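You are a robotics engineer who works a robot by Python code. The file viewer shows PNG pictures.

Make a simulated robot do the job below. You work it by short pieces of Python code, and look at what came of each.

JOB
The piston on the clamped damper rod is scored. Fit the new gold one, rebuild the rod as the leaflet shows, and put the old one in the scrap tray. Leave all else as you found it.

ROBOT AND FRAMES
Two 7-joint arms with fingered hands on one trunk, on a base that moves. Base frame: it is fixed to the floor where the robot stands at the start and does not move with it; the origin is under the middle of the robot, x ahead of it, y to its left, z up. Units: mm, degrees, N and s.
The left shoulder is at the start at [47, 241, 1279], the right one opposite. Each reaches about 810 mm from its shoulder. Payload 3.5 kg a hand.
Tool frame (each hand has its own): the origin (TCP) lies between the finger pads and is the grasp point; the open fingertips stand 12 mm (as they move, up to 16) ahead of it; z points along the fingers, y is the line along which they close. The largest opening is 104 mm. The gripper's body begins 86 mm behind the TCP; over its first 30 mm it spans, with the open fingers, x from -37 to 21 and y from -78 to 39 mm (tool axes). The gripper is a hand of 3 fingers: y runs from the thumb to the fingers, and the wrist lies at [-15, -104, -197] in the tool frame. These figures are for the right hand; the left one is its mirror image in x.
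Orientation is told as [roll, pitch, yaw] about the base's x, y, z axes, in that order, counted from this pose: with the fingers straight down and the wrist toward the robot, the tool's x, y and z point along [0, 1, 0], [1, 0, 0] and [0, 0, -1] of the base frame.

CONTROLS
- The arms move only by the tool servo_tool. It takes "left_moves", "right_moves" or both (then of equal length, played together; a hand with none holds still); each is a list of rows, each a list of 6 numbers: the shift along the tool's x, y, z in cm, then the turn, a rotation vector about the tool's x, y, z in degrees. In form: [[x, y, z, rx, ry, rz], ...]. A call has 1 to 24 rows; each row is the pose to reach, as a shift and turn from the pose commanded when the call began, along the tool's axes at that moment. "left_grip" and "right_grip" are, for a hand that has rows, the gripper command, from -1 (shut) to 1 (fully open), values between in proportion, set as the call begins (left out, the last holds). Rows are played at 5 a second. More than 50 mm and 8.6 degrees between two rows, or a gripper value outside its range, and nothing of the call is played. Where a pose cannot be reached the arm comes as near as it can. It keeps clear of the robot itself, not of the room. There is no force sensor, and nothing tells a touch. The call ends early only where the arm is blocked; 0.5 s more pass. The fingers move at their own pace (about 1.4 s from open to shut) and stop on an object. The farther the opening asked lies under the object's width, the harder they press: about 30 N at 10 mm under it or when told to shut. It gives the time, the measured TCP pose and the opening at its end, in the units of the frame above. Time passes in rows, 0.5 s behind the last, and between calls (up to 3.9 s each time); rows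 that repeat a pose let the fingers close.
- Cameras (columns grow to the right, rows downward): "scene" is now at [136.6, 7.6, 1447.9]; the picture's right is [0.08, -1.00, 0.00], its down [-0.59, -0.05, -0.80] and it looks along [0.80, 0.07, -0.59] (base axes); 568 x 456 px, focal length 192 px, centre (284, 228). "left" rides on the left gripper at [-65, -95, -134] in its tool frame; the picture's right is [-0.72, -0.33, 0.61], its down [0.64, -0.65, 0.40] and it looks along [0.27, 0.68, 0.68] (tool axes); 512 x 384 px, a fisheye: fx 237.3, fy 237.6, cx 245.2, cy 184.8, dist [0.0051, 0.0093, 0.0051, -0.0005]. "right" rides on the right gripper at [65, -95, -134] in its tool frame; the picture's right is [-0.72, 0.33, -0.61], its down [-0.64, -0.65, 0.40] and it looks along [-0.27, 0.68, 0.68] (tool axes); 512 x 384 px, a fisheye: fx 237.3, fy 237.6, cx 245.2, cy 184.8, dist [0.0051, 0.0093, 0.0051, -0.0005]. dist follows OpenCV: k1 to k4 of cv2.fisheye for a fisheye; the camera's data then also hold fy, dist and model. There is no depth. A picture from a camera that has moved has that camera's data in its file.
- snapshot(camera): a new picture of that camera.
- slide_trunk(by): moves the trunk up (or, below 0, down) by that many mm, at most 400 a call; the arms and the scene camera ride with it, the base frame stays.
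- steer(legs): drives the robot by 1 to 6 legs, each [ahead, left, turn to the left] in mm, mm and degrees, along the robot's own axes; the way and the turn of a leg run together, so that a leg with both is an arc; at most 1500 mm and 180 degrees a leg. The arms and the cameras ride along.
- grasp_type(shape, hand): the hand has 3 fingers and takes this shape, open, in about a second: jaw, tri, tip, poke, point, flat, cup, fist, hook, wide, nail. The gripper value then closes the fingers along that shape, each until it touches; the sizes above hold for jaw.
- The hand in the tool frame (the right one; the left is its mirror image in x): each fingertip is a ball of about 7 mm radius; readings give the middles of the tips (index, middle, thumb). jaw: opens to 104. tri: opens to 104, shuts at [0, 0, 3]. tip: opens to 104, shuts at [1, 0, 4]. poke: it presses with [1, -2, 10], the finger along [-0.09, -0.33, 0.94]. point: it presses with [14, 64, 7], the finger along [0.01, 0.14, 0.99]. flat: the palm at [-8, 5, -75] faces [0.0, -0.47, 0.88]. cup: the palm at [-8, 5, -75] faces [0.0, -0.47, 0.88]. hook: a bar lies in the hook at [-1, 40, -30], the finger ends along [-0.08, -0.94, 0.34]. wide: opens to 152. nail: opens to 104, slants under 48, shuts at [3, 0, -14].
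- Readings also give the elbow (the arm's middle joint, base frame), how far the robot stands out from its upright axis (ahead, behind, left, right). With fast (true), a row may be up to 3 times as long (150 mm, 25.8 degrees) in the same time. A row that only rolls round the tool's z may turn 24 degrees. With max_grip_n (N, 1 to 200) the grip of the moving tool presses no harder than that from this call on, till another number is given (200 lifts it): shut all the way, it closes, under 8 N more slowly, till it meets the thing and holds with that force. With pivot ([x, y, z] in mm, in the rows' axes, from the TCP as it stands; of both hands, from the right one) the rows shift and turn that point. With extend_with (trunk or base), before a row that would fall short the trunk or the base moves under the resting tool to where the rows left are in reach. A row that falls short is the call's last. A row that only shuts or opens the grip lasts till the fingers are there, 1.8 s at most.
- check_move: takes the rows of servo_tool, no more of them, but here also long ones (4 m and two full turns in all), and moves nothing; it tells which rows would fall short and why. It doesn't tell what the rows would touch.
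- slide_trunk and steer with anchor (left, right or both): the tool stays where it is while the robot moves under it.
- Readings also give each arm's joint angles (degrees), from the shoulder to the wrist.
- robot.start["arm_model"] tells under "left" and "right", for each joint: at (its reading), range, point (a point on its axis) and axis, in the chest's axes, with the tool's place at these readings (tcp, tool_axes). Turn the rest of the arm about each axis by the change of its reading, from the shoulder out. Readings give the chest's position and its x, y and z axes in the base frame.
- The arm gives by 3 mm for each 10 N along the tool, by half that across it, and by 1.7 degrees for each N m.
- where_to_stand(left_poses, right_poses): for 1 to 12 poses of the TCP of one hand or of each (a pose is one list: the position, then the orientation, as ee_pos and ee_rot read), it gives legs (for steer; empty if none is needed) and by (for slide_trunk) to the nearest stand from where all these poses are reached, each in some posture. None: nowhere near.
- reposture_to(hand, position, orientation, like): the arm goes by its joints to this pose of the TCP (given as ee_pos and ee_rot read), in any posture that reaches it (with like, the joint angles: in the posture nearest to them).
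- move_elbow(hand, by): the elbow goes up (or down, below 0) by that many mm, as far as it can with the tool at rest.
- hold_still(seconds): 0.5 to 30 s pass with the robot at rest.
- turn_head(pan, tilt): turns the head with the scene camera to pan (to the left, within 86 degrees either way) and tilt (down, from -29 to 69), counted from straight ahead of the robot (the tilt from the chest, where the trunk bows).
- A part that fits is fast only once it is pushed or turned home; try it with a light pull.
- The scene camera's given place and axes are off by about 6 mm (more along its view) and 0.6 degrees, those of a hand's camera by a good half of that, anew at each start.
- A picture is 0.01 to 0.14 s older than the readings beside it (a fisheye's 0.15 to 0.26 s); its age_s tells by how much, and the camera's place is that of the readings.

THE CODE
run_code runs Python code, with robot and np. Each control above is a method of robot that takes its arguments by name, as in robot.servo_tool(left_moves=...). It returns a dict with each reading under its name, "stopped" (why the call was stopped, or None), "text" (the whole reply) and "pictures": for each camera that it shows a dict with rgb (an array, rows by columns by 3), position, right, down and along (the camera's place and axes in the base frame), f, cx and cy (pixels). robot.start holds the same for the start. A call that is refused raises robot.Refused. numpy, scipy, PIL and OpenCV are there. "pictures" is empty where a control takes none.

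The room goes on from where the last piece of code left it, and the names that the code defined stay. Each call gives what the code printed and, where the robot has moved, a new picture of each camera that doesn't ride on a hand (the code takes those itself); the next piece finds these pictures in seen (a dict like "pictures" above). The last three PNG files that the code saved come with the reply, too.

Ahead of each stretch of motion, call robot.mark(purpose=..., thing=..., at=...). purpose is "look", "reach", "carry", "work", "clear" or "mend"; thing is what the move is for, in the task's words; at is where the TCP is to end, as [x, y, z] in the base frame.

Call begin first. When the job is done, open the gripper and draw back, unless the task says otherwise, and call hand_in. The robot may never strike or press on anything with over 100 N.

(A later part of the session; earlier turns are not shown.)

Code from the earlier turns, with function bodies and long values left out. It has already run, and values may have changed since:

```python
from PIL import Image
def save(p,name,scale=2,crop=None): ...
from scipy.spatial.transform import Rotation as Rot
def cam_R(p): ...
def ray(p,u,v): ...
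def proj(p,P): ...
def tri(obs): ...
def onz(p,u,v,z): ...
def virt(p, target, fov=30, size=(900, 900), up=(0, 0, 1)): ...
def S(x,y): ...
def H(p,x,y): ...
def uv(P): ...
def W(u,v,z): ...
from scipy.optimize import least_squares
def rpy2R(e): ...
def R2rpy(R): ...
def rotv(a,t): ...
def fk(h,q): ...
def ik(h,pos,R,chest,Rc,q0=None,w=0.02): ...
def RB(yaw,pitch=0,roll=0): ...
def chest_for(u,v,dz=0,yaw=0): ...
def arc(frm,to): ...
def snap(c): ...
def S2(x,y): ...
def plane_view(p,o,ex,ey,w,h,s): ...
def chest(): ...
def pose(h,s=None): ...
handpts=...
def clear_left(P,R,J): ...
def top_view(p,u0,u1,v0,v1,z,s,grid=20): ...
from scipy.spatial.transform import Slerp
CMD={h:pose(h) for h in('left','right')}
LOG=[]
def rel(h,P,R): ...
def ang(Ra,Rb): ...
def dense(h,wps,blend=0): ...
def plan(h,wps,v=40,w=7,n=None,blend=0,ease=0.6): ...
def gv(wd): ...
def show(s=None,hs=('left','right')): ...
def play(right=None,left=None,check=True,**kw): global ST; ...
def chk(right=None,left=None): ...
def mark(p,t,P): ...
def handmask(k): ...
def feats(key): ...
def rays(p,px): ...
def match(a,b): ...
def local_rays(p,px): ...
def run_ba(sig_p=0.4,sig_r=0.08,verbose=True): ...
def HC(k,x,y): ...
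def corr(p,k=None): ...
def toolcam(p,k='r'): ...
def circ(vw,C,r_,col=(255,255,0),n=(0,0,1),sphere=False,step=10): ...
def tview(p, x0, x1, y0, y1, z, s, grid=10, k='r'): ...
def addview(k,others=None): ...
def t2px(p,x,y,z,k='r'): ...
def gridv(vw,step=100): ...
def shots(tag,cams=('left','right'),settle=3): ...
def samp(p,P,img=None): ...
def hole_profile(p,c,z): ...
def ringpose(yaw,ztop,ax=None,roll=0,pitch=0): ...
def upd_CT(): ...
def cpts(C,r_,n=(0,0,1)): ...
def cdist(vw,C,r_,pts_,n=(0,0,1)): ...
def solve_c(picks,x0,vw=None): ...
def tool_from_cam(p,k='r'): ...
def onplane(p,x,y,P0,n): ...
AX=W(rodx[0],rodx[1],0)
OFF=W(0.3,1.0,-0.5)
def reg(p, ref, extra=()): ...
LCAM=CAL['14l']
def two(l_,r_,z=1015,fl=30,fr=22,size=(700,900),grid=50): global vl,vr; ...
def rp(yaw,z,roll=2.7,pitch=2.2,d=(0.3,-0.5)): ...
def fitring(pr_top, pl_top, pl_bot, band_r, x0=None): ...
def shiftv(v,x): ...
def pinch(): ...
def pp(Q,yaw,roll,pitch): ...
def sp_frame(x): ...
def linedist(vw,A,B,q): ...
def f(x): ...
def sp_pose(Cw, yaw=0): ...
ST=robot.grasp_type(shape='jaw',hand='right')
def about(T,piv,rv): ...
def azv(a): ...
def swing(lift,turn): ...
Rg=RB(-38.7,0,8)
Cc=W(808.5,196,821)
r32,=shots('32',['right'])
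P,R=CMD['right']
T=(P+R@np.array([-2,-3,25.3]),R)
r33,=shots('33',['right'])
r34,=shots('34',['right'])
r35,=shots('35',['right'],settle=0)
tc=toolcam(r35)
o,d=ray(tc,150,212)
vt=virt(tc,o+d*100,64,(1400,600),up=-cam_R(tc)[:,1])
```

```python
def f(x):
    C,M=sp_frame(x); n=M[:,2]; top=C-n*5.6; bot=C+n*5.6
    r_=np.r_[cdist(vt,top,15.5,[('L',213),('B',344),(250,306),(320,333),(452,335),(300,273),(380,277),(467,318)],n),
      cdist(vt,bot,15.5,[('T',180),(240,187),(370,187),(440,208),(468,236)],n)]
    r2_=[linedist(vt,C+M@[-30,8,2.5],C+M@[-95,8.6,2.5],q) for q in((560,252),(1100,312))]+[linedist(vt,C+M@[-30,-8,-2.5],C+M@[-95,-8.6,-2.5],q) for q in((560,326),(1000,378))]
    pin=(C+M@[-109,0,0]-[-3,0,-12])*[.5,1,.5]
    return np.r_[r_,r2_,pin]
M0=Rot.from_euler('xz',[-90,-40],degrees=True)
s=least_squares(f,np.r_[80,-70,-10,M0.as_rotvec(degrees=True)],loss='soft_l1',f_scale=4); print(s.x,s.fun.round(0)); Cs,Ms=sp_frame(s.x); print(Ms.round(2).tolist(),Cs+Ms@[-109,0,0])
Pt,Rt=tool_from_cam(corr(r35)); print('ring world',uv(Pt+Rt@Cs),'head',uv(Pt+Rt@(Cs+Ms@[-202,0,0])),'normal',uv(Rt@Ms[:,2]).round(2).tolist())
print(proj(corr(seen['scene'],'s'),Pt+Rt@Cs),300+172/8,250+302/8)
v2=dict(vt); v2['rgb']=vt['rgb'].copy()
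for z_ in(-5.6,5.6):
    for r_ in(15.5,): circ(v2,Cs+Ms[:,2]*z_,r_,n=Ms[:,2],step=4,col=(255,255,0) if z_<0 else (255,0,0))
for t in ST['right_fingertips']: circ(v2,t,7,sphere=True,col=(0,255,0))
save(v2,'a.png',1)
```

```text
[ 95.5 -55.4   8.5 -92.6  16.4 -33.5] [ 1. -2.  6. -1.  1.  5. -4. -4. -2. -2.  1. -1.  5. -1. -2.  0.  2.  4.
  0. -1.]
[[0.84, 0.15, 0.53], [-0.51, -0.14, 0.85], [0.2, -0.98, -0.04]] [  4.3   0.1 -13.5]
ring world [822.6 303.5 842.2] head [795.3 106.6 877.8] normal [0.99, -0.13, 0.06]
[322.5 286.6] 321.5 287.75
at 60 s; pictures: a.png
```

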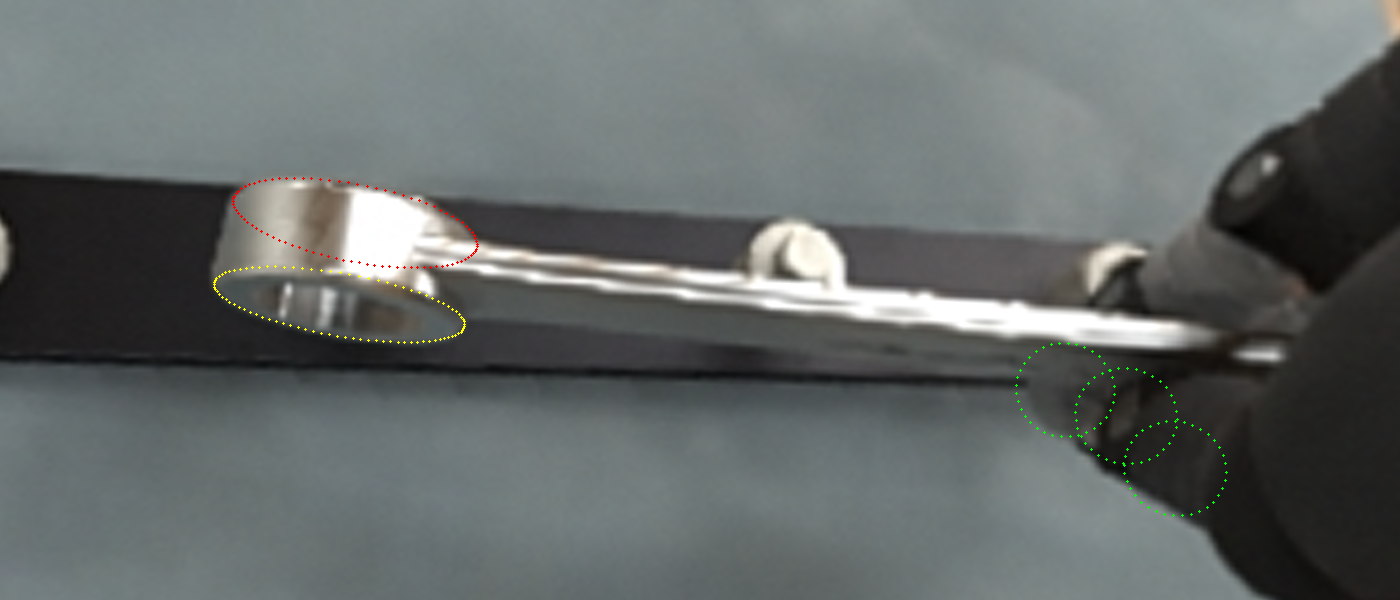

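```python
Gc=Cs+Ms@[-109,0,0]
for tilt in(-70,-60,-50):
    R=RB(15.5,tilt)@Ms.T; P=W(930,219,0)-R@Gc; tips=np.array(ST['right_fingertips']); low=(tips@R.T)[:,2].min()
    P[2]=800.5+9.5-low
    q,e,J=ik('right',P,R,*chest(),q0=ST['right_joint angles'])
    opent=np.array([[6,45,3],[-11,45,4],[0,-45,2]])@R.T+P
    print(tilt,R2rpy(R)+[0,0,30.2],uv(P),q,round(e,1),'centre z',(P+R@Gc)[2],'open tips z',opent[:,2])
```

```text
-70 [ -2.3  24.9 -18.6] [923.  216.2 812.4] [ 56.2   9.7 -30.9  31.3  22.8 -68.6  26.5] 0.1 centre z 824.4827050863568 open tips z [790.5 790.3 829.6]
-60 [ -9.   33.  -21.9] [921.1 215.7 812.5] [ 65.1   3.4 -28.2  11.4  18.4 -66.8  22.3] 16.5 centre z 823.0811548328498 open tips z [784.7 786.1 835.4]
-50 [-17.   40.7 -26.7] [919.5 215.3 812.5] [ 65.8   2.8 -31.8  11.4  19.4 -72.1  23.1] 40.0 centre z 821.2821403091305 open tips z [779.7 782.7 840.4]
at 60 s; pictures: none, as the robot has not moved
```

```python
R=RB(15.5,-66)@Ms.T; P=W(918,221,0)-R@Gc; P[2]=800.5+10-(tips@R.T)[:,2].min(); TD=(P,R); print(uv(P),R2rpy(R)+[0,0,30.2])
mark('mend','spanner, back to its place',P)
pr=plan('right',[(W(880,205,862),Slerp([0,1],Rot.from_matrix([CMD['right'][1],R]))(0.75).as_matrix()),(P+[0,0,22],R),TD],v=18,w=4.5,blend=15,ease=0.8); print(len(pr)); chk(pr)
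play(right=pr); show(hs=['right']); print(ST['right_fingertips'])
r36,=shots('36',['right']); save(r36,'r.png')
```

```text
[910.2 218.  813. ] [ -4.9  28.2 -19.8]
14
every row is in reach
right fingertips at the last pose, as now bent (base frame): [[897.0, -264.0, 811.0], [884.0, -277.0, 813.0], [893.0, -271.0, 814.0]]
right uvz [910.3 216.6 813.8] rpy [ -4.9  28.3 -19.9] err [ 0.1 -1.4  0.8] 0.2deg w 0.0 q [58, 11, -39, 31, 29, -72, 28]
t 63.2 stopped None chest [ 370.9  471.9 1281.9]
[[6.4, -2.1, 3.4], [-10.0, -1.0, 2.8], [-1.0, 0.1, 0.6]]
at 63 s; pictures: scene, r.png
```

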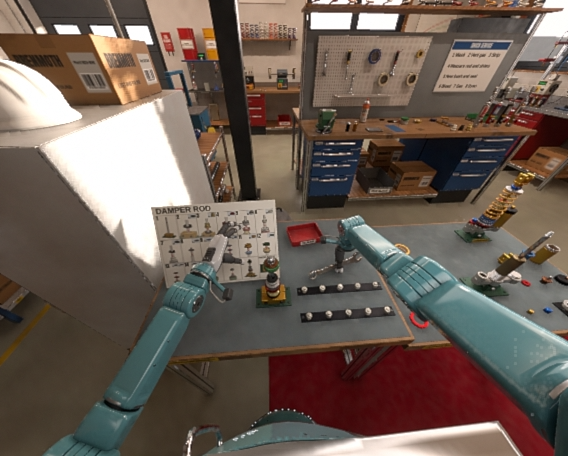

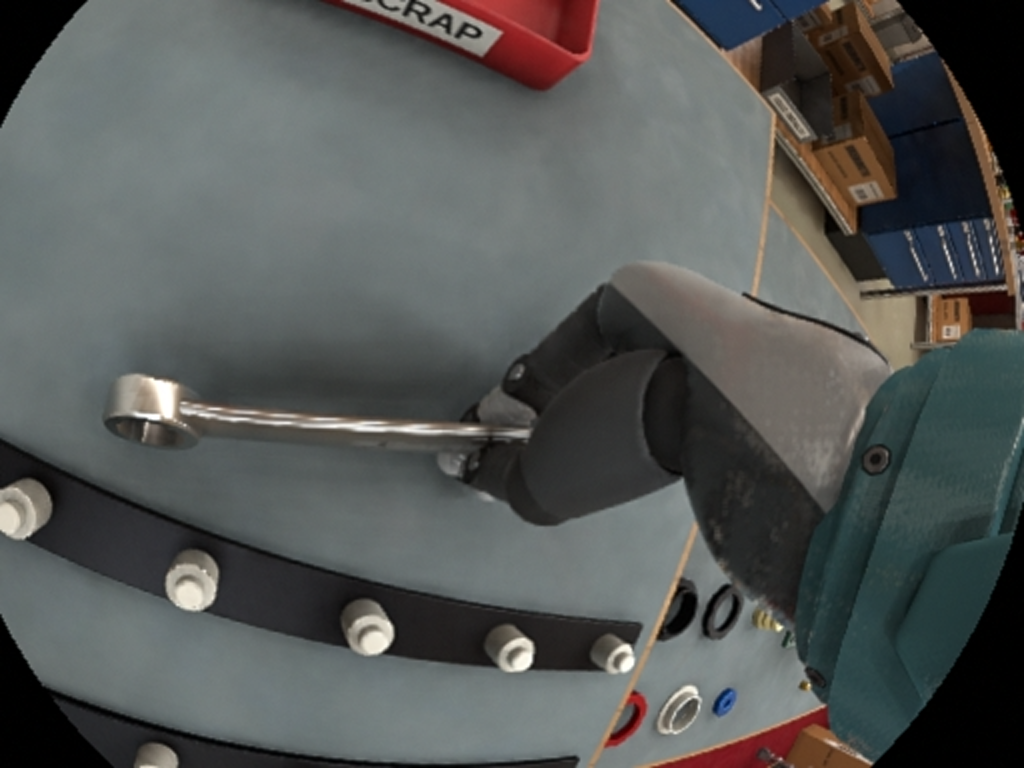

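```python
P,R=TD
mark('clear','spanner',P+[0,0,60])
play(right=[(P+[0,0,z],R) for z in(2,5.5,9,12.5,16,20,24)],right_grip=gv(80),max_grip_n=200); show(hs=['right']); print(ST['right_fingertips'])
r37,=shots('37',['right']); save(r37,'r.png')
Image.fromarray(top_view(corr(r37),860,1010,100,360,808,5,10)).save('a.png')
```

```text
right uvz [910.1 216.9 837.8] rpy [ -4.9  28.  -20. ] err [-0.1 -1.2  0.8] 0.3deg w 84.5 q [56, 14, -38, 40, 29, -78, 31]
t 65.1 stopped None chest [ 370.7  471.9 1282. ]
[[5.6, 47.6, 4.3], [-12.5, 58.1, 0.2], [0.2, -48.4, 3.4]]
at 65 s; pictures: scene, r.png, a.png
```

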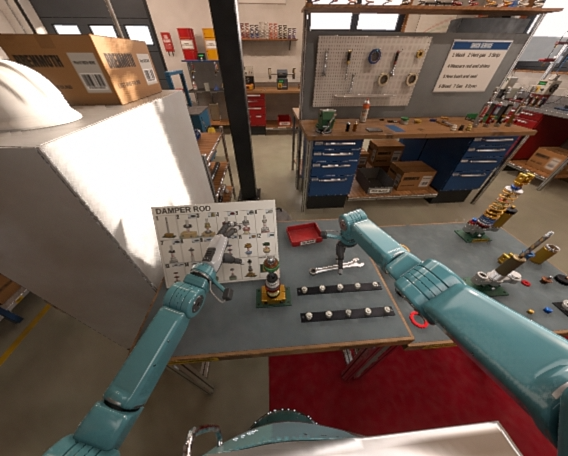

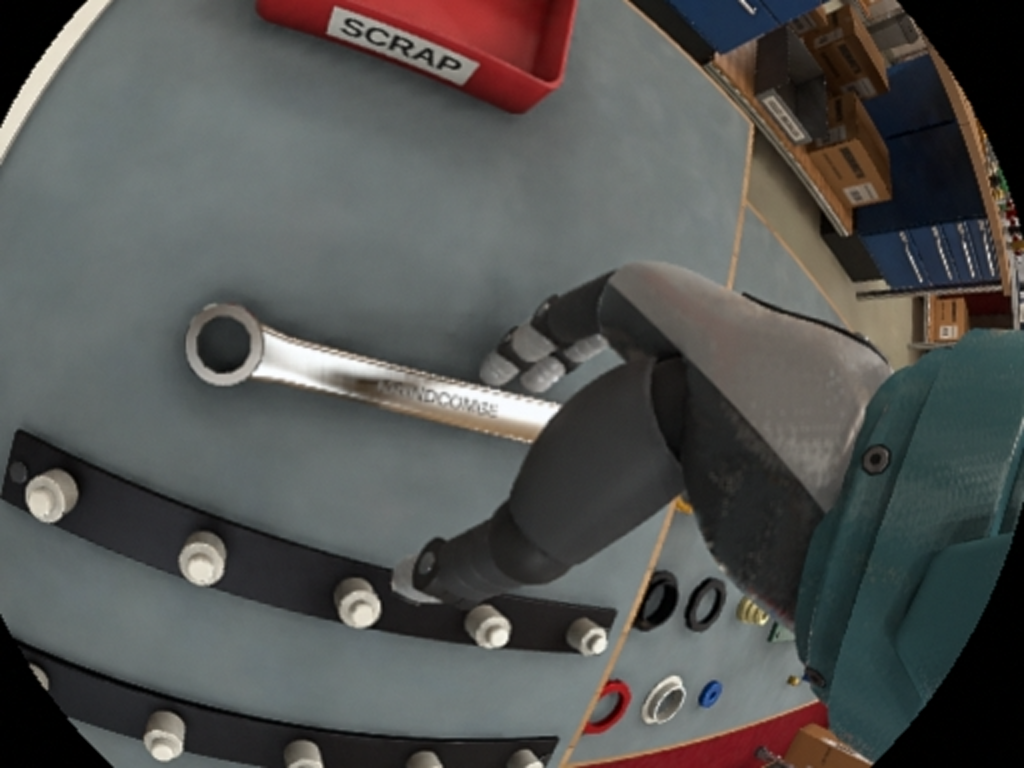

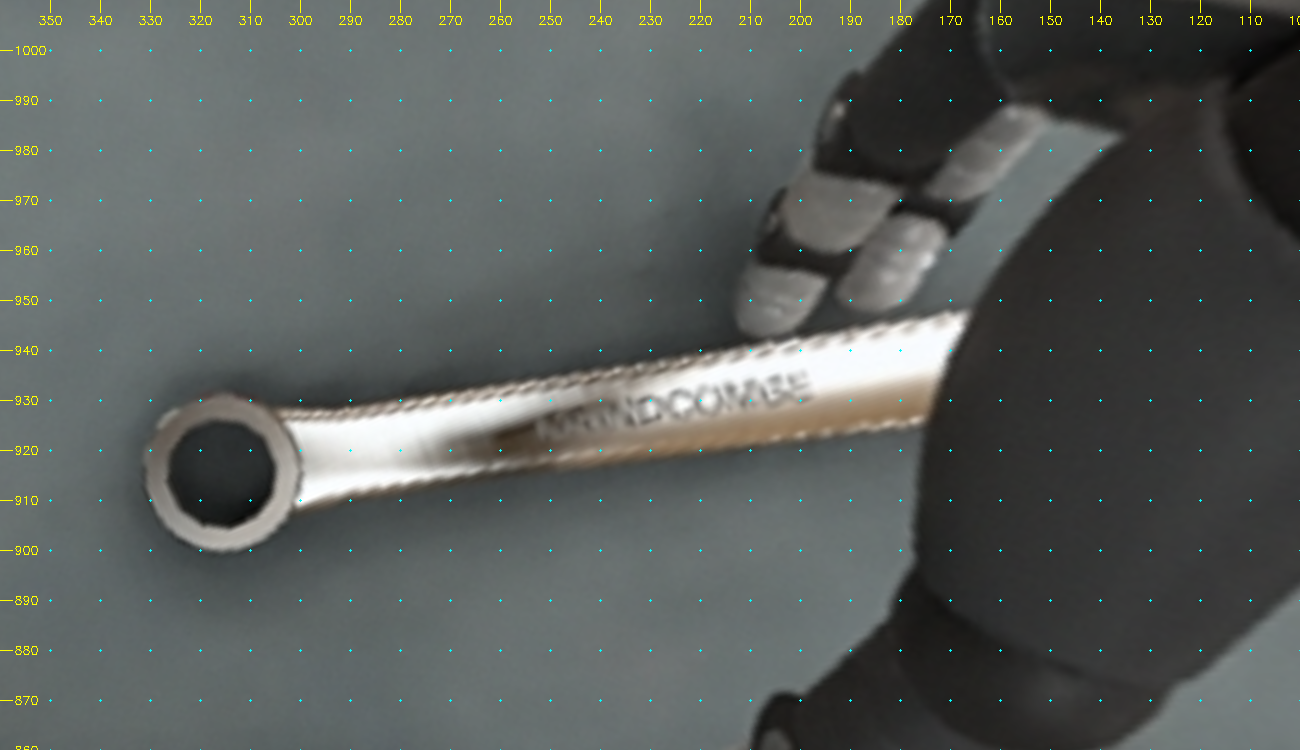

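```python
rhp=handpts*np.array([-1,1,1,1])
Pl,Rl=pose('left'); ql=ST['left_joint angles']; c,Rc=chest(); Jl=fk('left',ql)[2]@Rc.T+c
LX=np.vstack([handpts[:,:3]@Rl.T+Pl,[Jl[5]+(Jl[3]-Jl[5])*t for t in np.linspace(0,1,6)]]); Lr=np.r_[handpts[:,3],[55]*6]
def gap_lr(P,R,J):
    X=np.vstack([rhp[2:,:3]@R.T+P,[J[5]+(J[3]-J[5])*t for t in np.linspace(0,1,6)]]); rr=np.r_[rhp[2:,3],[55]*6]
    return (np.linalg.norm(X[:,None]-LX[None],axis=2)-rr[:,None]-Lr[None]).min()
q=np.array([42,20,-40,114,20,-100,45.])
for ys in (range(0,-61,-15),range(15,181,15)):
    qq=q
    for yaw in ys:
        qq,e,J=ik('right',AX+[0,0,1017],RB(yaw),c,Rc,q0=qq); print(yaw,qq.round(),round(e,1),'gap',round(gap_lr(AX+[0,0,1017],RB(yaw),J)),'elbow',uv(J[3]).round())
```

```text
0 [  48.    2.  -52.  103.    7. -106.   54.] 0.0 gap 68 elbow [ 614.  243. 1076.]
-15 [  49.   -3.  -53.   99.   -1. -113.   64.] 0.0 gap 58 elbow [ 613.  269. 1078.]
-30 [  38.  -19.  -38.   92.  -31. -114.   56.] 0.0 gap 49 elbow [ 562.  348. 1060.]
-45 [  37.  -22.  -37.   88.  -38. -114.   66.] 17.5 gap 44 elbow [ 556.  360. 1062.]
-60 [  37.  -22.  -36.   85.  -39. -114.   79.] 42.7 gap 39 elbow [ 556.  360. 1062.]
15 [ 48.   6. -51. 106.  16. -98.  42.] 0.0 gap 69 elbow [ 614.  219. 1076.]
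30 [ 49.  10. -49. 105.  27. -91.  29.] 0.0 gap 59 elbow [ 616.  200. 1080.]
45 [ 50.  13. -47. 103.  38. -85.  14.] 0.0 gap 51 elbow [ 619.  187. 1087.]
60 [ 52.  13. -46.  98.  50. -82.  -3.] 0.0 gap 43 elbow [ 625.  182. 1095.]
75 [ 54.  13. -45.  91.  60. -83. -21.] 0.0 gap 41 elbow [ 633.  185. 1105.]
90 [ 57.  11. -45.  83.  69. -86. -38.] 0.0 gap 41 elbow [ 643.  196. 1117.]
105 [ 61.   7. -45.  73.  76. -91. -55.] 0.0 gap 44 elbow [ 654.  213. 1133.]
120 [ 66.   3. -47.  62.  80. -98. -72.] 0.0 gap 38 elbow [ 665.  235. 1152.]
135 [  71.   -2.  -49.   50.   82. -104.  -89.] 0.0 gap 37 elbow [ 674.  263. 1177.]
150 [  76.   -9.  -52.   34.   81. -110. -108.] 0.0 gap 41 elbow [ 677.  299. 1207.]
165 [  84.  -19.  -56.   12.   78. -113. -132.] 3.5 gap 51 elbow [ 667.  352. 1247.]
180 [  87.  -20.  -81.   11.   98. -114. -145.] 11.2 gap 63 elbow [ 661.  364. 1248.]
at 65 s; pictures: none, as the robot has not moved
```

```python
def rodpose(yaw,z,c=(-1.5,0),d=(0,0),pitch=0,roll=0):
    R=RB(yaw,pitch,roll); return (AX+W(d[0],d[1],z)+OFF*[1,1,0]-R@np.array([c[0],c[1],0]),R)
T=rodpose(33.7,1030)
mark('reach','nut on the damper rod',rodpose(33.7,1017)[0])
P,R=CMD['right']
pr=plan('right',[(P+W(-10,5,70),R),(W(850,330,1040),RB(15,8)),(T[0]+[0,0,25],T[1]),T],v=42,blend=40); print(len(pr))
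play(right=pr,right_grip=gv(34)); show(); print(ST['right_fingertips'])
l38,r38=shots('38'); two(l38,r38,z=1020,fl=36,fr=30)
v2=virt(reg(l38,LCAM),AX+[0,0,1025],36,(1100,1000)); Pt,Rt=pose('right')
for t in ST['right_fingertips']: circ(v2,Pt+Rt@t,7,sphere=True)
Image.fromarray(gridv(v2,50)).save('l.png')
```

```text
15
left uvz [908.  575.2 997.9] rpy [-31.8 -48.9   2.6] err [-0.   0.2 -0.1] 0.3deg w 103.7 q [12, 16, -21, 101, 12, -12, 25]
right uvz [ 821.3  480.3 1029.4] rpy [-0.1  0.1 33.2] err [ 0.9 -0.  -0.6] 0.5deg w 35.4 q [55, 13, -53, 105, 33, -89, 30]
t 68.6 stopped None chest [ 370.7  472.3 1281.4]
[[5.4, 23.9, 3.3], [-10.3, 24.9, 4.0], [0.3, -24.4, 3.3]]
at 69 s; pictures: scene, a.png, l.png
```

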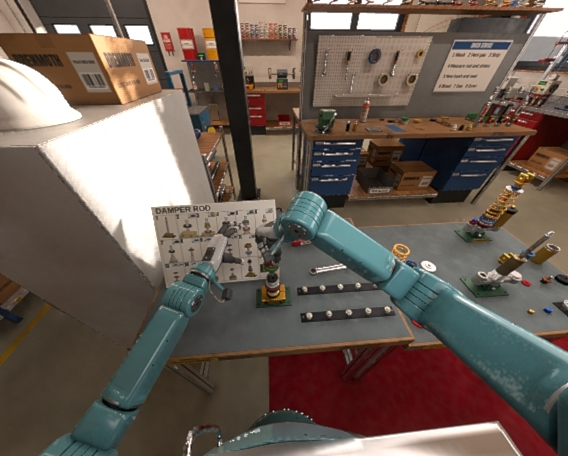

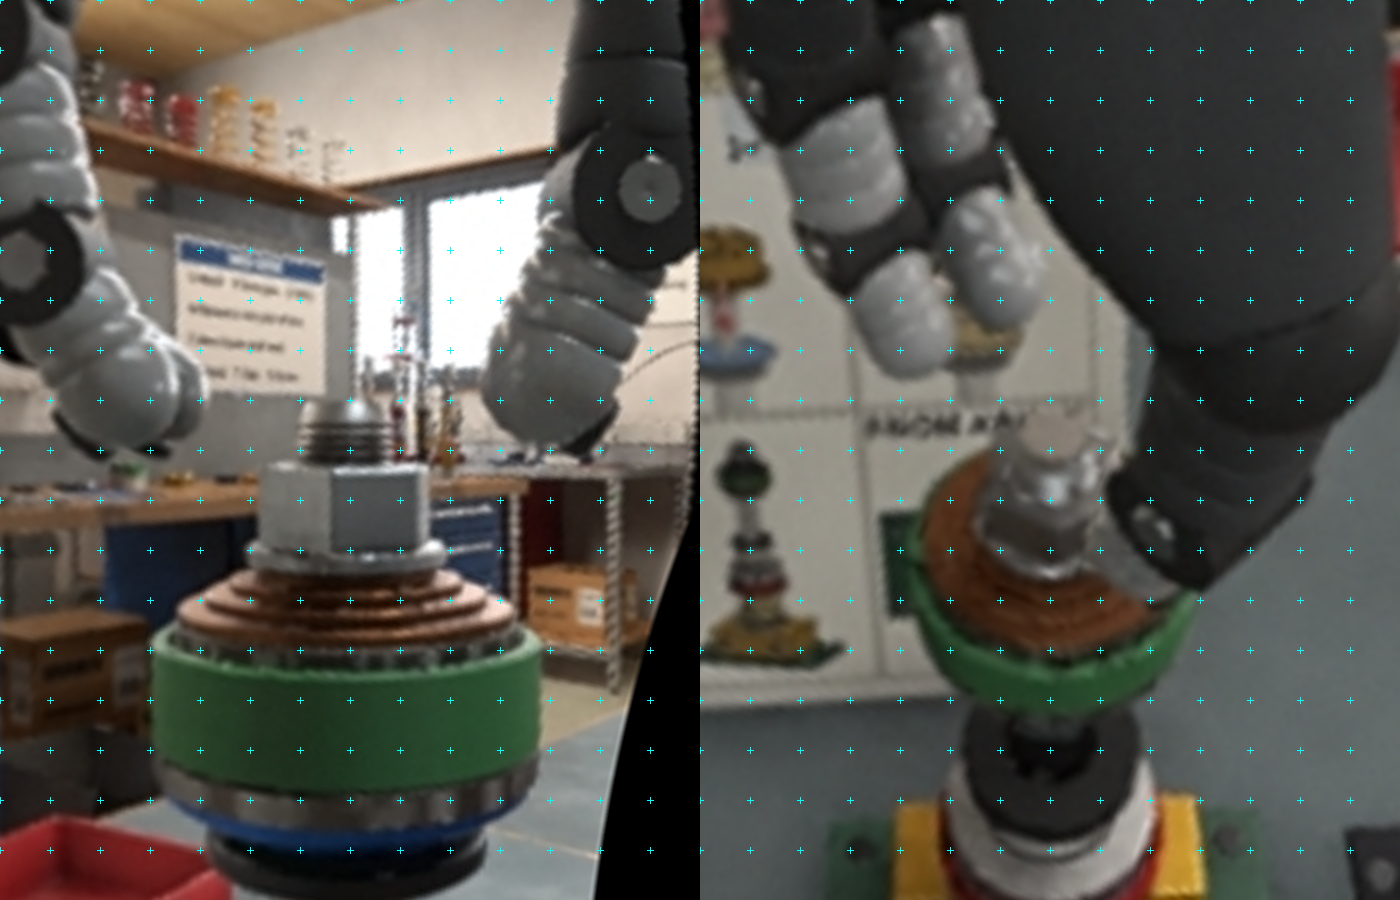

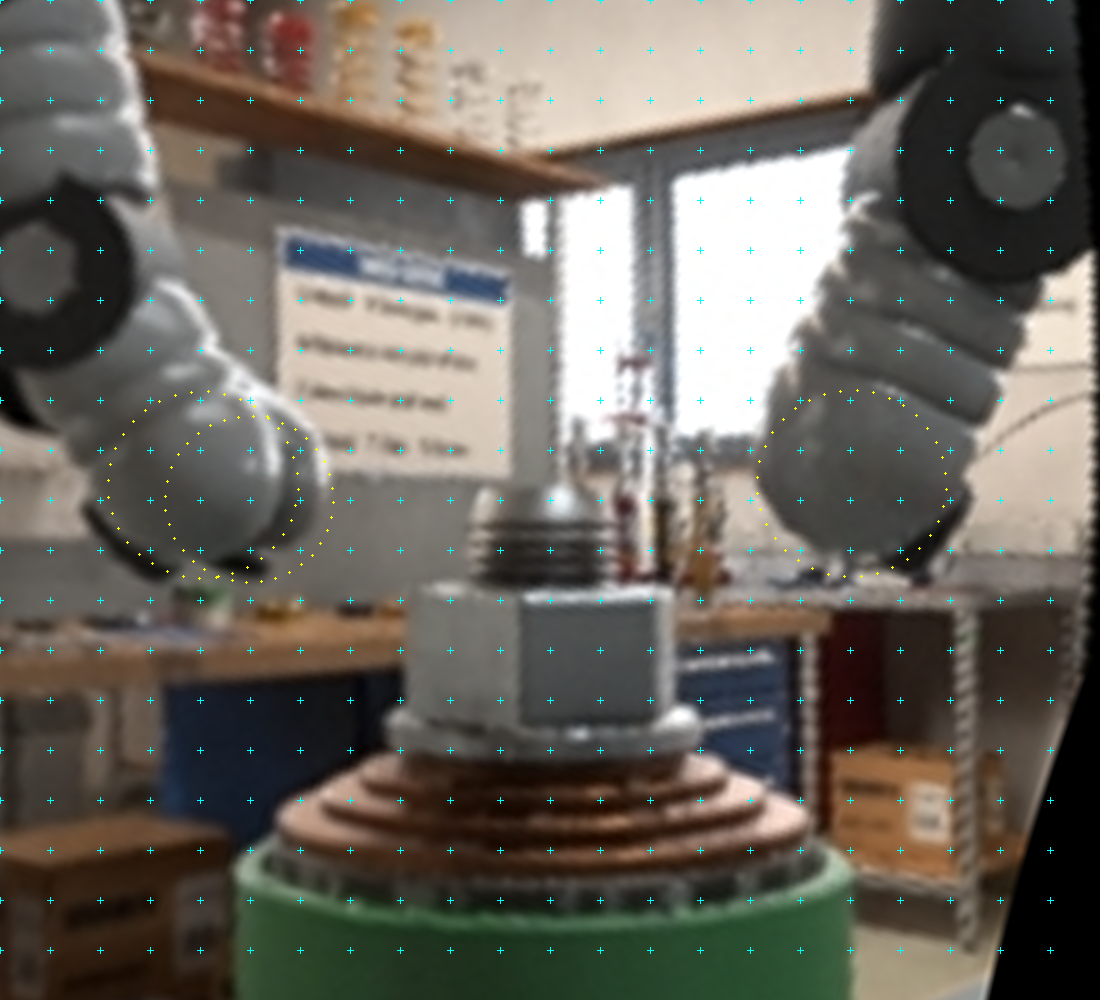

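```python
play(right=plan('right',[rodpose(33.7,1017.5)],n=3),right_grip=gv(27))
play(right=[rodpose(33.7,1017.5)]*3,right_grip=-1,max_grip_n=200); show(hs=['right']); print(ST['right_fingertips'])
l39,r39=shots('39',settle=1)
mark('work','nut',rodpose(63.7,1017.5)[0])
play(right=[rodpose(33.7+a,1017.5) for a in(4,10,17,24,30)]); show(hs=['right']); print(ST['right_fingertips'])
l40,r40=shots('40')
def lv(p,z=1012,fov=30,size=(700,700)): return virt(reg(p,LCAM),AX+[0,0,z],fov,size)
Image.fromarray(np.hstack([gridv(lv(p),50) for p in(l39,l40)])).save('l.png')
Image.fromarray(np.hstack([tview(p,-30,30,-30,30,0,11) for p in(r39,r40)])).save('r.png')
```

```text
right uvz [ 817.2  481.5 1026.1] rpy [ 0.4  0.  33.8] err [-3.2  1.2  8.6] 0.4deg w 7.7 q [54, 13, -53, 106, 33, -88, 30]
t 71.5 stopped None chest [ 367.5  471.2 1279.9]
[[7.7, 2.8, 0.5], [-11.6, 11.7, 4.1], [-0.1, -6.8, 0.8]]
right uvz [ 813.8  481.2 1024.1] rpy [ 0.1 -0.5 63.7] err [-6.1  1.4  6.6] 0.5deg w 7.1 q [57, 17, -51, 98, 56, -79, -3]
t 72.9 stopped None chest [ 366.9  471.3 1279.8]
[[4.7, 2.7, -0.1], [-12.0, 13.2, 4.4], [1.3, -6.7, 1.3]]
at 73 s; pictures: scene, l.png, r.png
```

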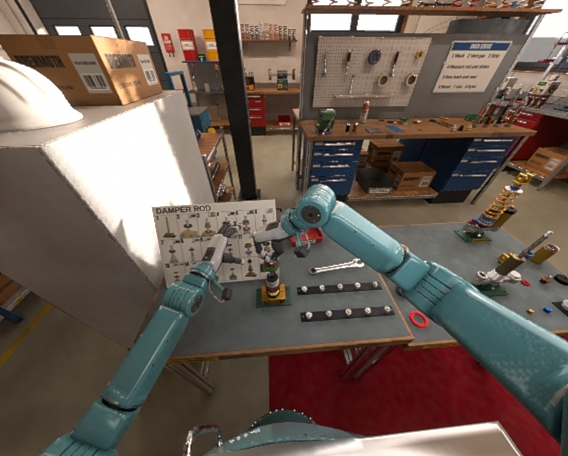

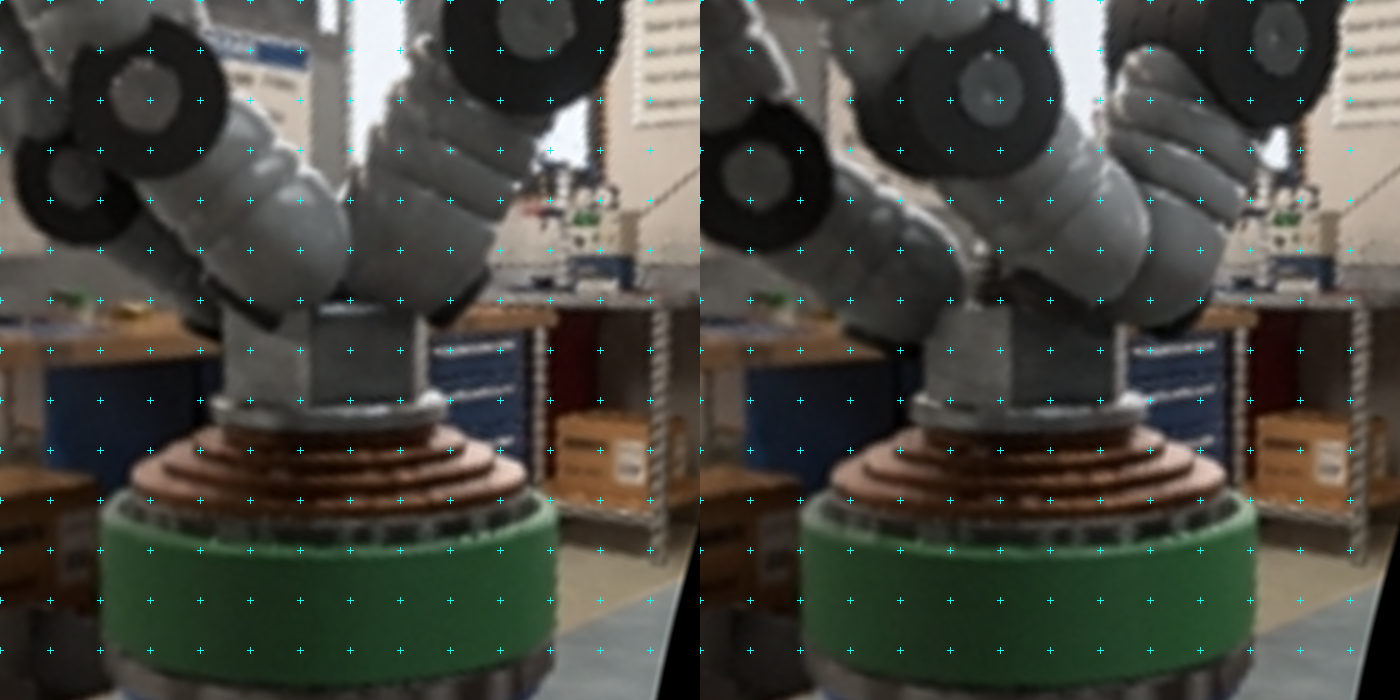

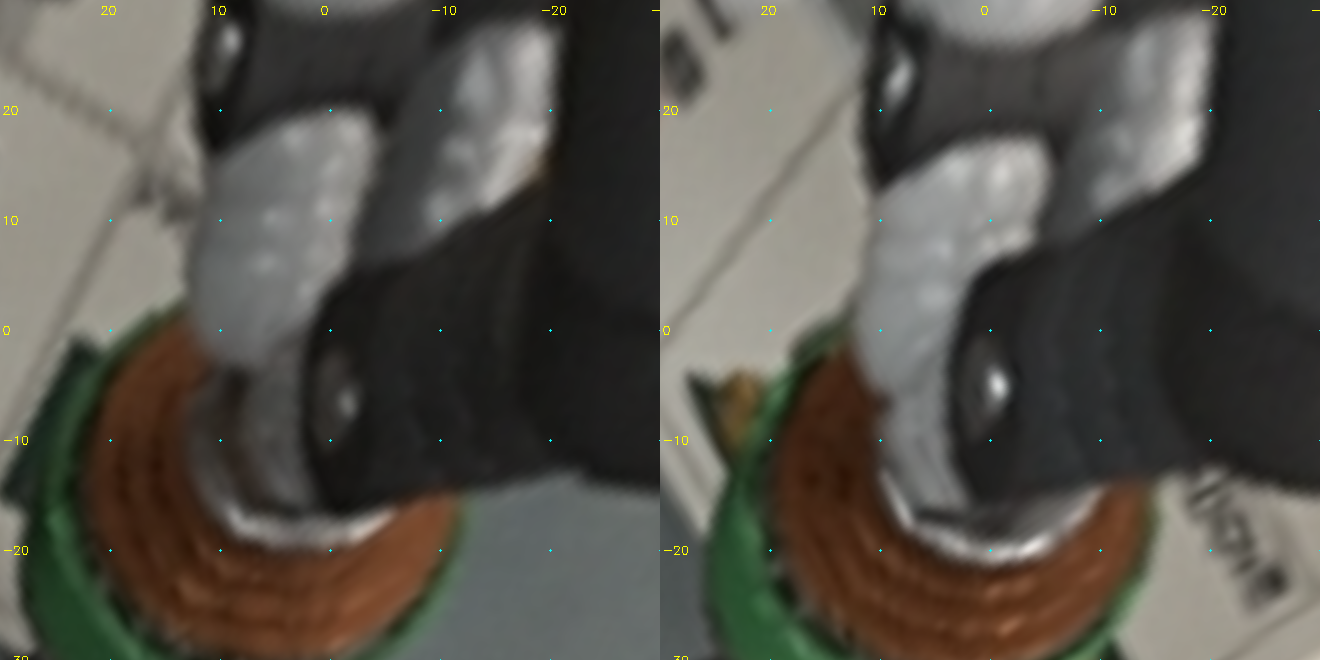

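```python
for s_ in LOG[-3:]: print(uv(s_['right_ee_pos']),s_['right_gripper_width'],s_['right_fingertips'],s_['clock'])
mark('mend','nut',rodpose(33.7,1027)[0])
play(right=[rodpose(63.7,1026),rodpose(58,1028),rodpose(50,1028),rodpose(42,1028),rodpose(36,1027),rodpose(33.7,1025)],right_grip=gv(34)); show(hs=['right']); print(ST['right_fingertips'])
l41,r41=shots('41'); 
Image.fromarray(gridv(lv(l41,1015,36,(1100,900)),50)).save('l.png')
```

```text
[ 820.   479.5 1018.5] 24.2 [[5.9, 16.6, 3.3], [-11.5, 17.6, 2.6], [0.5, -16.5, 0.8]] 69.6
[ 817.2  481.5 1026.1] 7.7 [[7.7, 2.8, 0.5], [-11.6, 11.7, 4.1], [-0.1, -6.8, 0.8]] 71.5
[ 813.8  481.2 1024.1] 7.1 [[4.7, 2.7, -0.1], [-12.0, 13.2, 4.4], [1.3, -6.7, 1.3]] 72.9
right uvz [ 819.   479.4 1025.7] rpy [ 0.3  0.1 33.5] err [-1.4 -0.9  0.7] 0.4deg w 35.2 q [54, 14, -53, 106, 34, -88, 30]
t 74.4 stopped None chest [ 370.8  472.1 1281.1]
[[5.8, 24.1, 4.0], [-11.7, 24.2, 3.5], [0.3, -24.6, 2.7]]
at 74 s; pictures: scene, l.png
```

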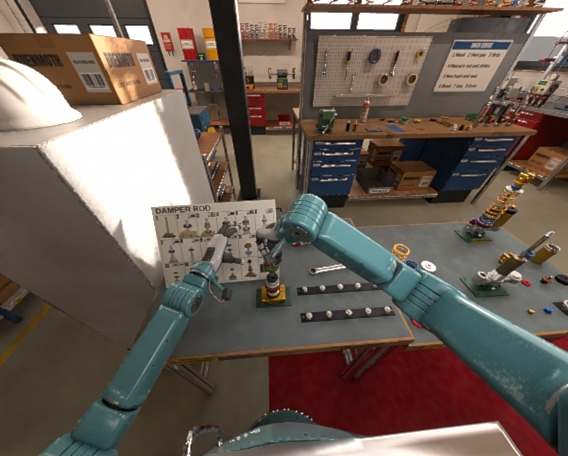

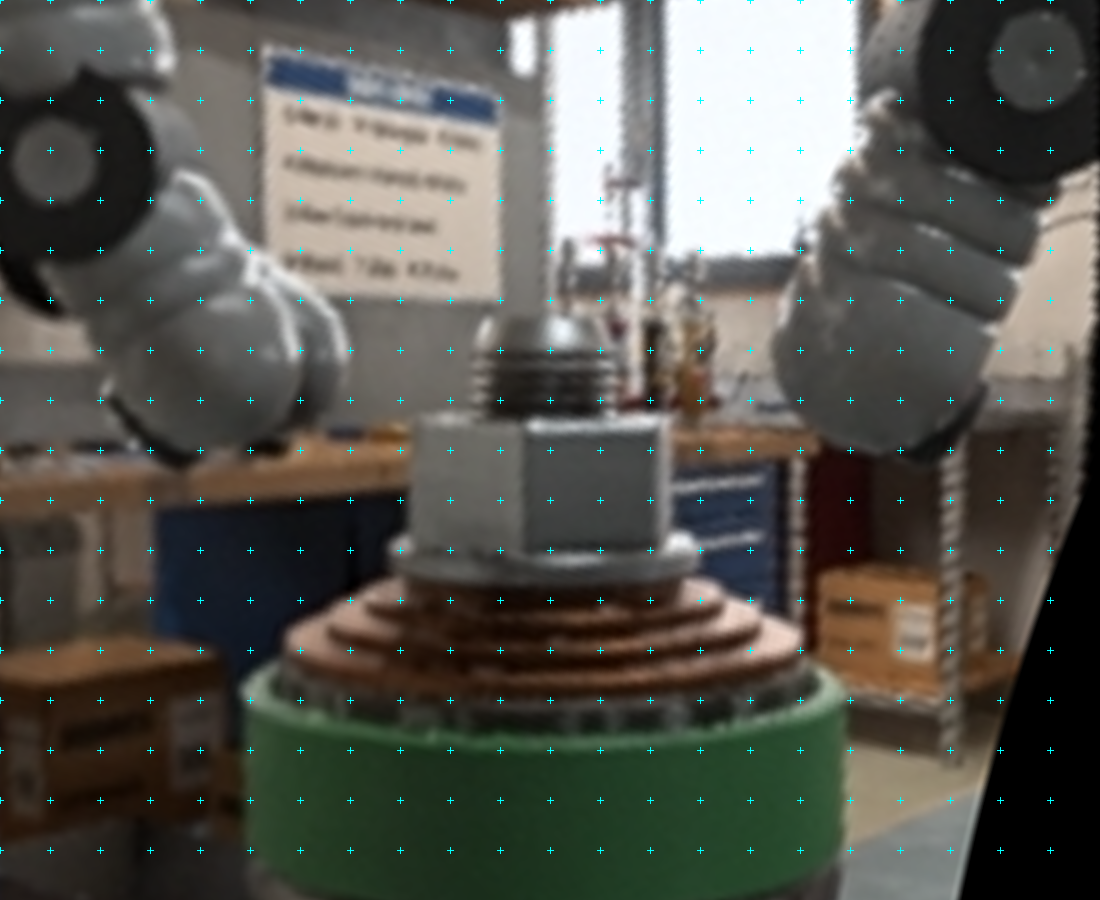

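```python
mark('reach','nut',rodpose(33.7,1015)[0])
play(right=plan('right',[rodpose(33.7,1015)],n=2)+[rodpose(33.7,1015)]); show(hs=['right']); print(ST['right_fingertips'])
play(right=[rodpose(33.7,1015)],right_grip=-1,max_grip_n=15); show(hs=['right']); print(ST['right_fingertips'])
l42,r42=shots('42',settle=1)
Image.fromarray(gridv(lv(l42,1015,36,(1100,900)),50)).save('l.png')
```

```text
right uvz [ 819.8  479.2 1014.7] rpy [ 0.2  0.1 33.6] err [-0.6 -1.1 -0.3] 0.2deg w 35.2 q [53, 14, -54, 105, 33, -87, 30]
t 75.2 stopped None chest [ 370.7  472.  1281.1]
[[5.8, 24.1, 4.0], [-11.7, 24.2, 3.5], [0.3, -24.6, 2.7]]
right uvz [ 818.6  482.8 1018. ] rpy [ 0.2  0.  33.8] err [-1.8  2.5  3. ] 0.2deg w 8.5 q [53, 14, -54, 105, 33, -87, 30]
t 76.5 stopped None chest [ 370.3  473.2 1280.5]
[[5.5, 7.7, 4.7], [-11.3, 17.2, 4.2], [0.1, -14.2, 3.5]]
at 77 s; pictures: scene, l.png
```

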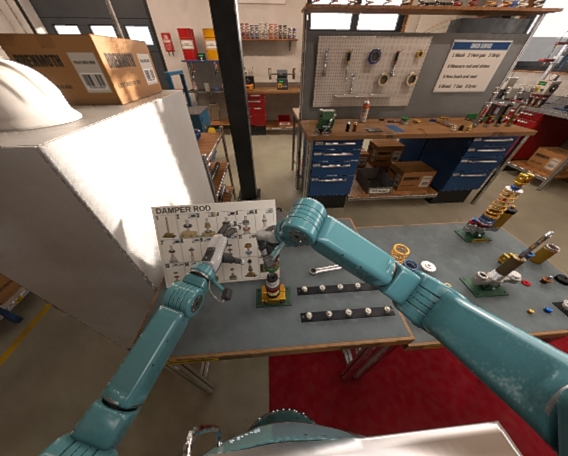

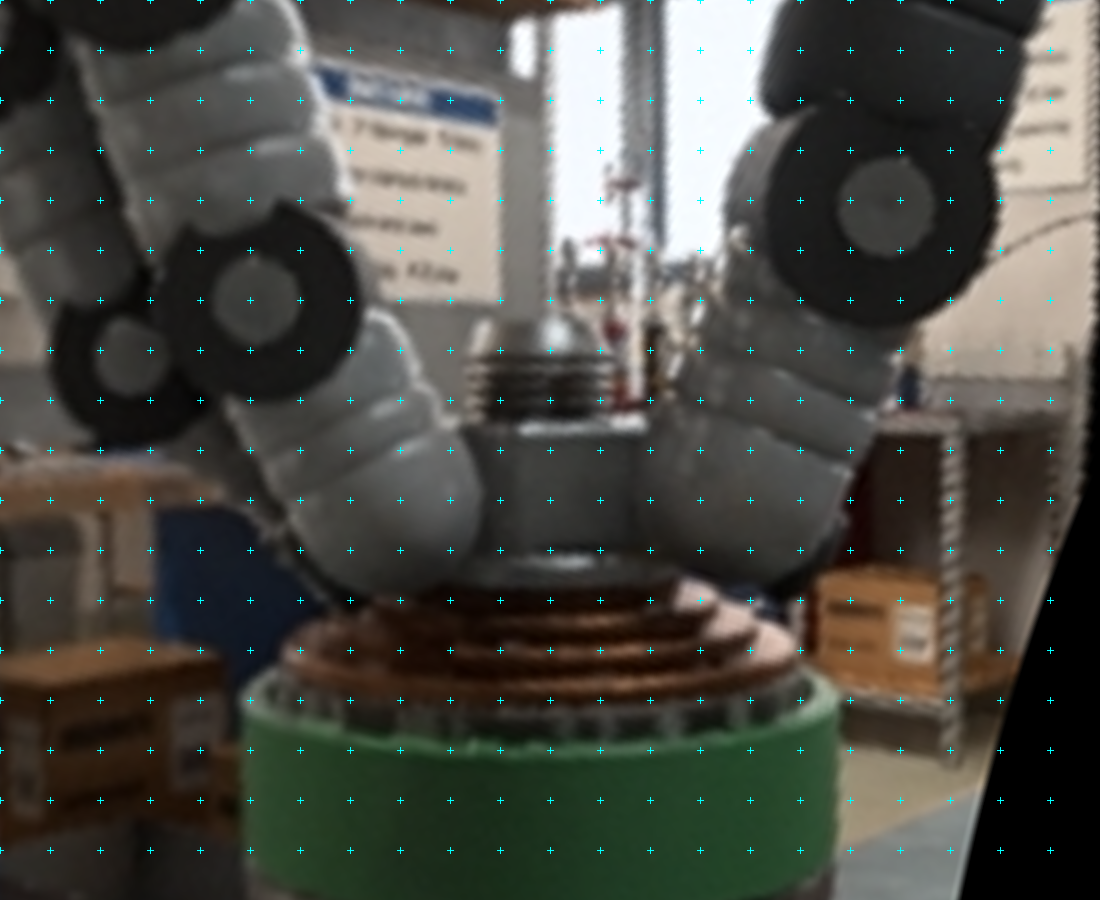

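```python
mark('work','nut',rodpose(58.7,1015)[0])
play(right=[rodpose(33.7+a,1015) for a in(4,10,16,21,25)]); show(hs=['right']); print(ST['right_fingertips'])
l43,r43=shots('43')
def enh(im,g=0.6): return (255*(im/255.)**g).astype(np.uint8)
Image.fromarray(enh(np.hstack([gridv(lv(p,1013,22,(700,500)),50) for p in(l42,l43)]))).save('l.png')
Image.fromarray(enh(np.hstack([tview(p,-30,30,-30,30,0,11) for p in(r42,r43)]))).save('r.png')
```

```text
right uvz [ 815.8  488.7 1016.9] rpy [ 0.3 -0.7 59. ] err [-4.1  8.8  1.9] 0.8deg w 0.1 q [56, 17, -54, 99, 52, -77, 3]
t 78.1 stopped None chest [ 370.2  474.6 1281.2]
[[7.8, 5.8, 5.4], [-10.1, 8.5, 4.4], [0.1, 4.7, -0.2]]
at 82 s; pictures: scene, l.png, r.png
```

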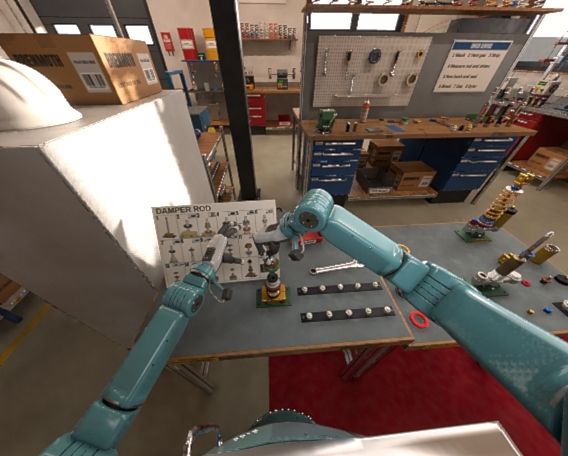

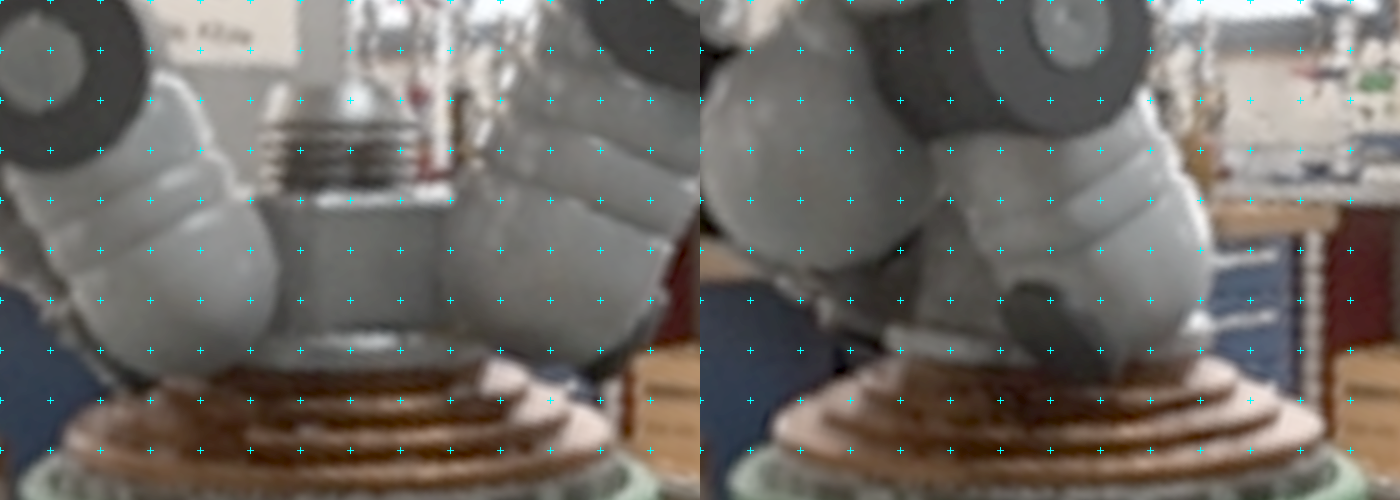

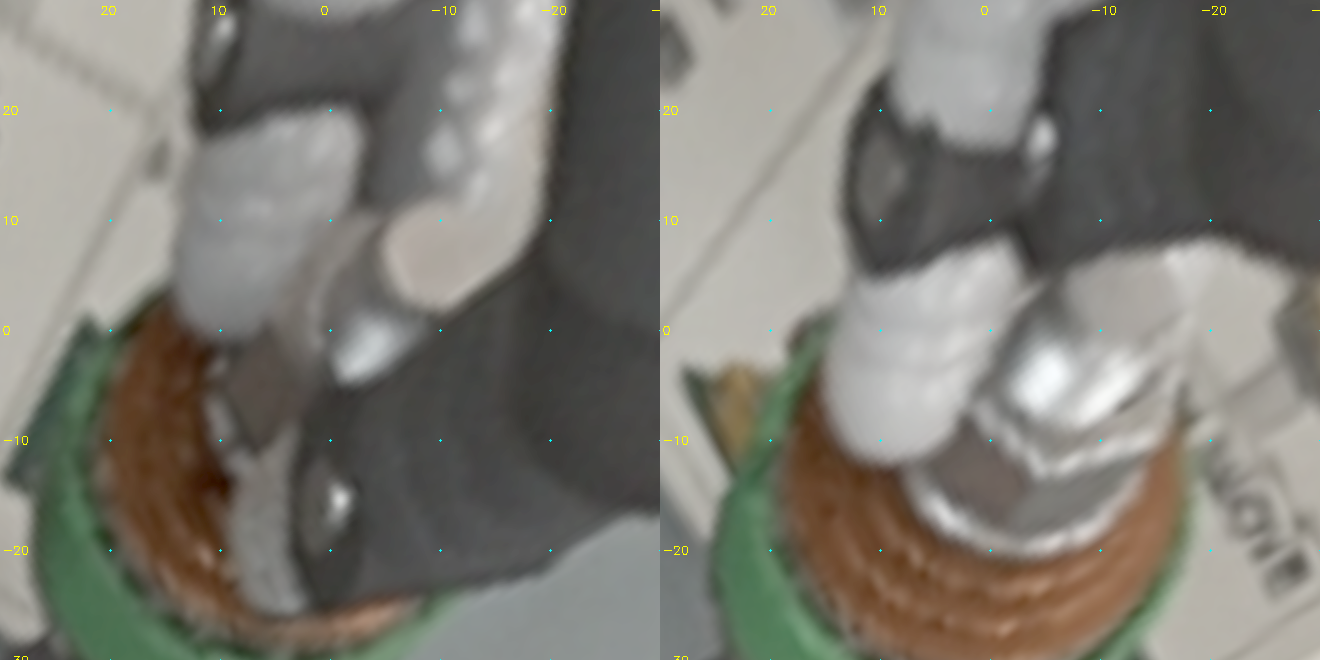

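```python
mark('mend','nut',rodpose(33.7,1045)[0])
play(right=[rodpose(58.7,1020,d=(-3,6)),rodpose(58.7,1030,d=(-3,7)),rodpose(55,1040,d=(-2,5)),rodpose(48,1045),rodpose(40,1046),rodpose(33.7,1046)],right_grip=gv(8)); 
play(right=[rodpose(33.7,1046)],right_grip=gv(34),max_grip_n=200); show(hs=['right']); print(ST['right_fingertips'])
l44,r44=shots('44')
Image.fromarray(np.hstack([gridv(lv(p,1013,22,(700,500)),50) for p in(l41,l44)])).save('l.png')
Image.fromarray(tview(r44,-35,35,-35,35,28,12)).save('r.png')
```

```text
right uvz [ 821.5  480.3 1046.4] rpy [-0.1  0.2 33.6] err [ 1.1 -0.   0.4] 0.2deg w 31.8 q [58, 14, -54, 106, 36, -90, 32]
t 84.8 stopped None chest [ 370.3  473.3 1280.9]
[[5.7, 23.7, 3.7], [-11.0, 24.6, 4.0], [0.2, -24.8, 3.1]]
at 85 s; pictures: scene, l.png, r.png
```

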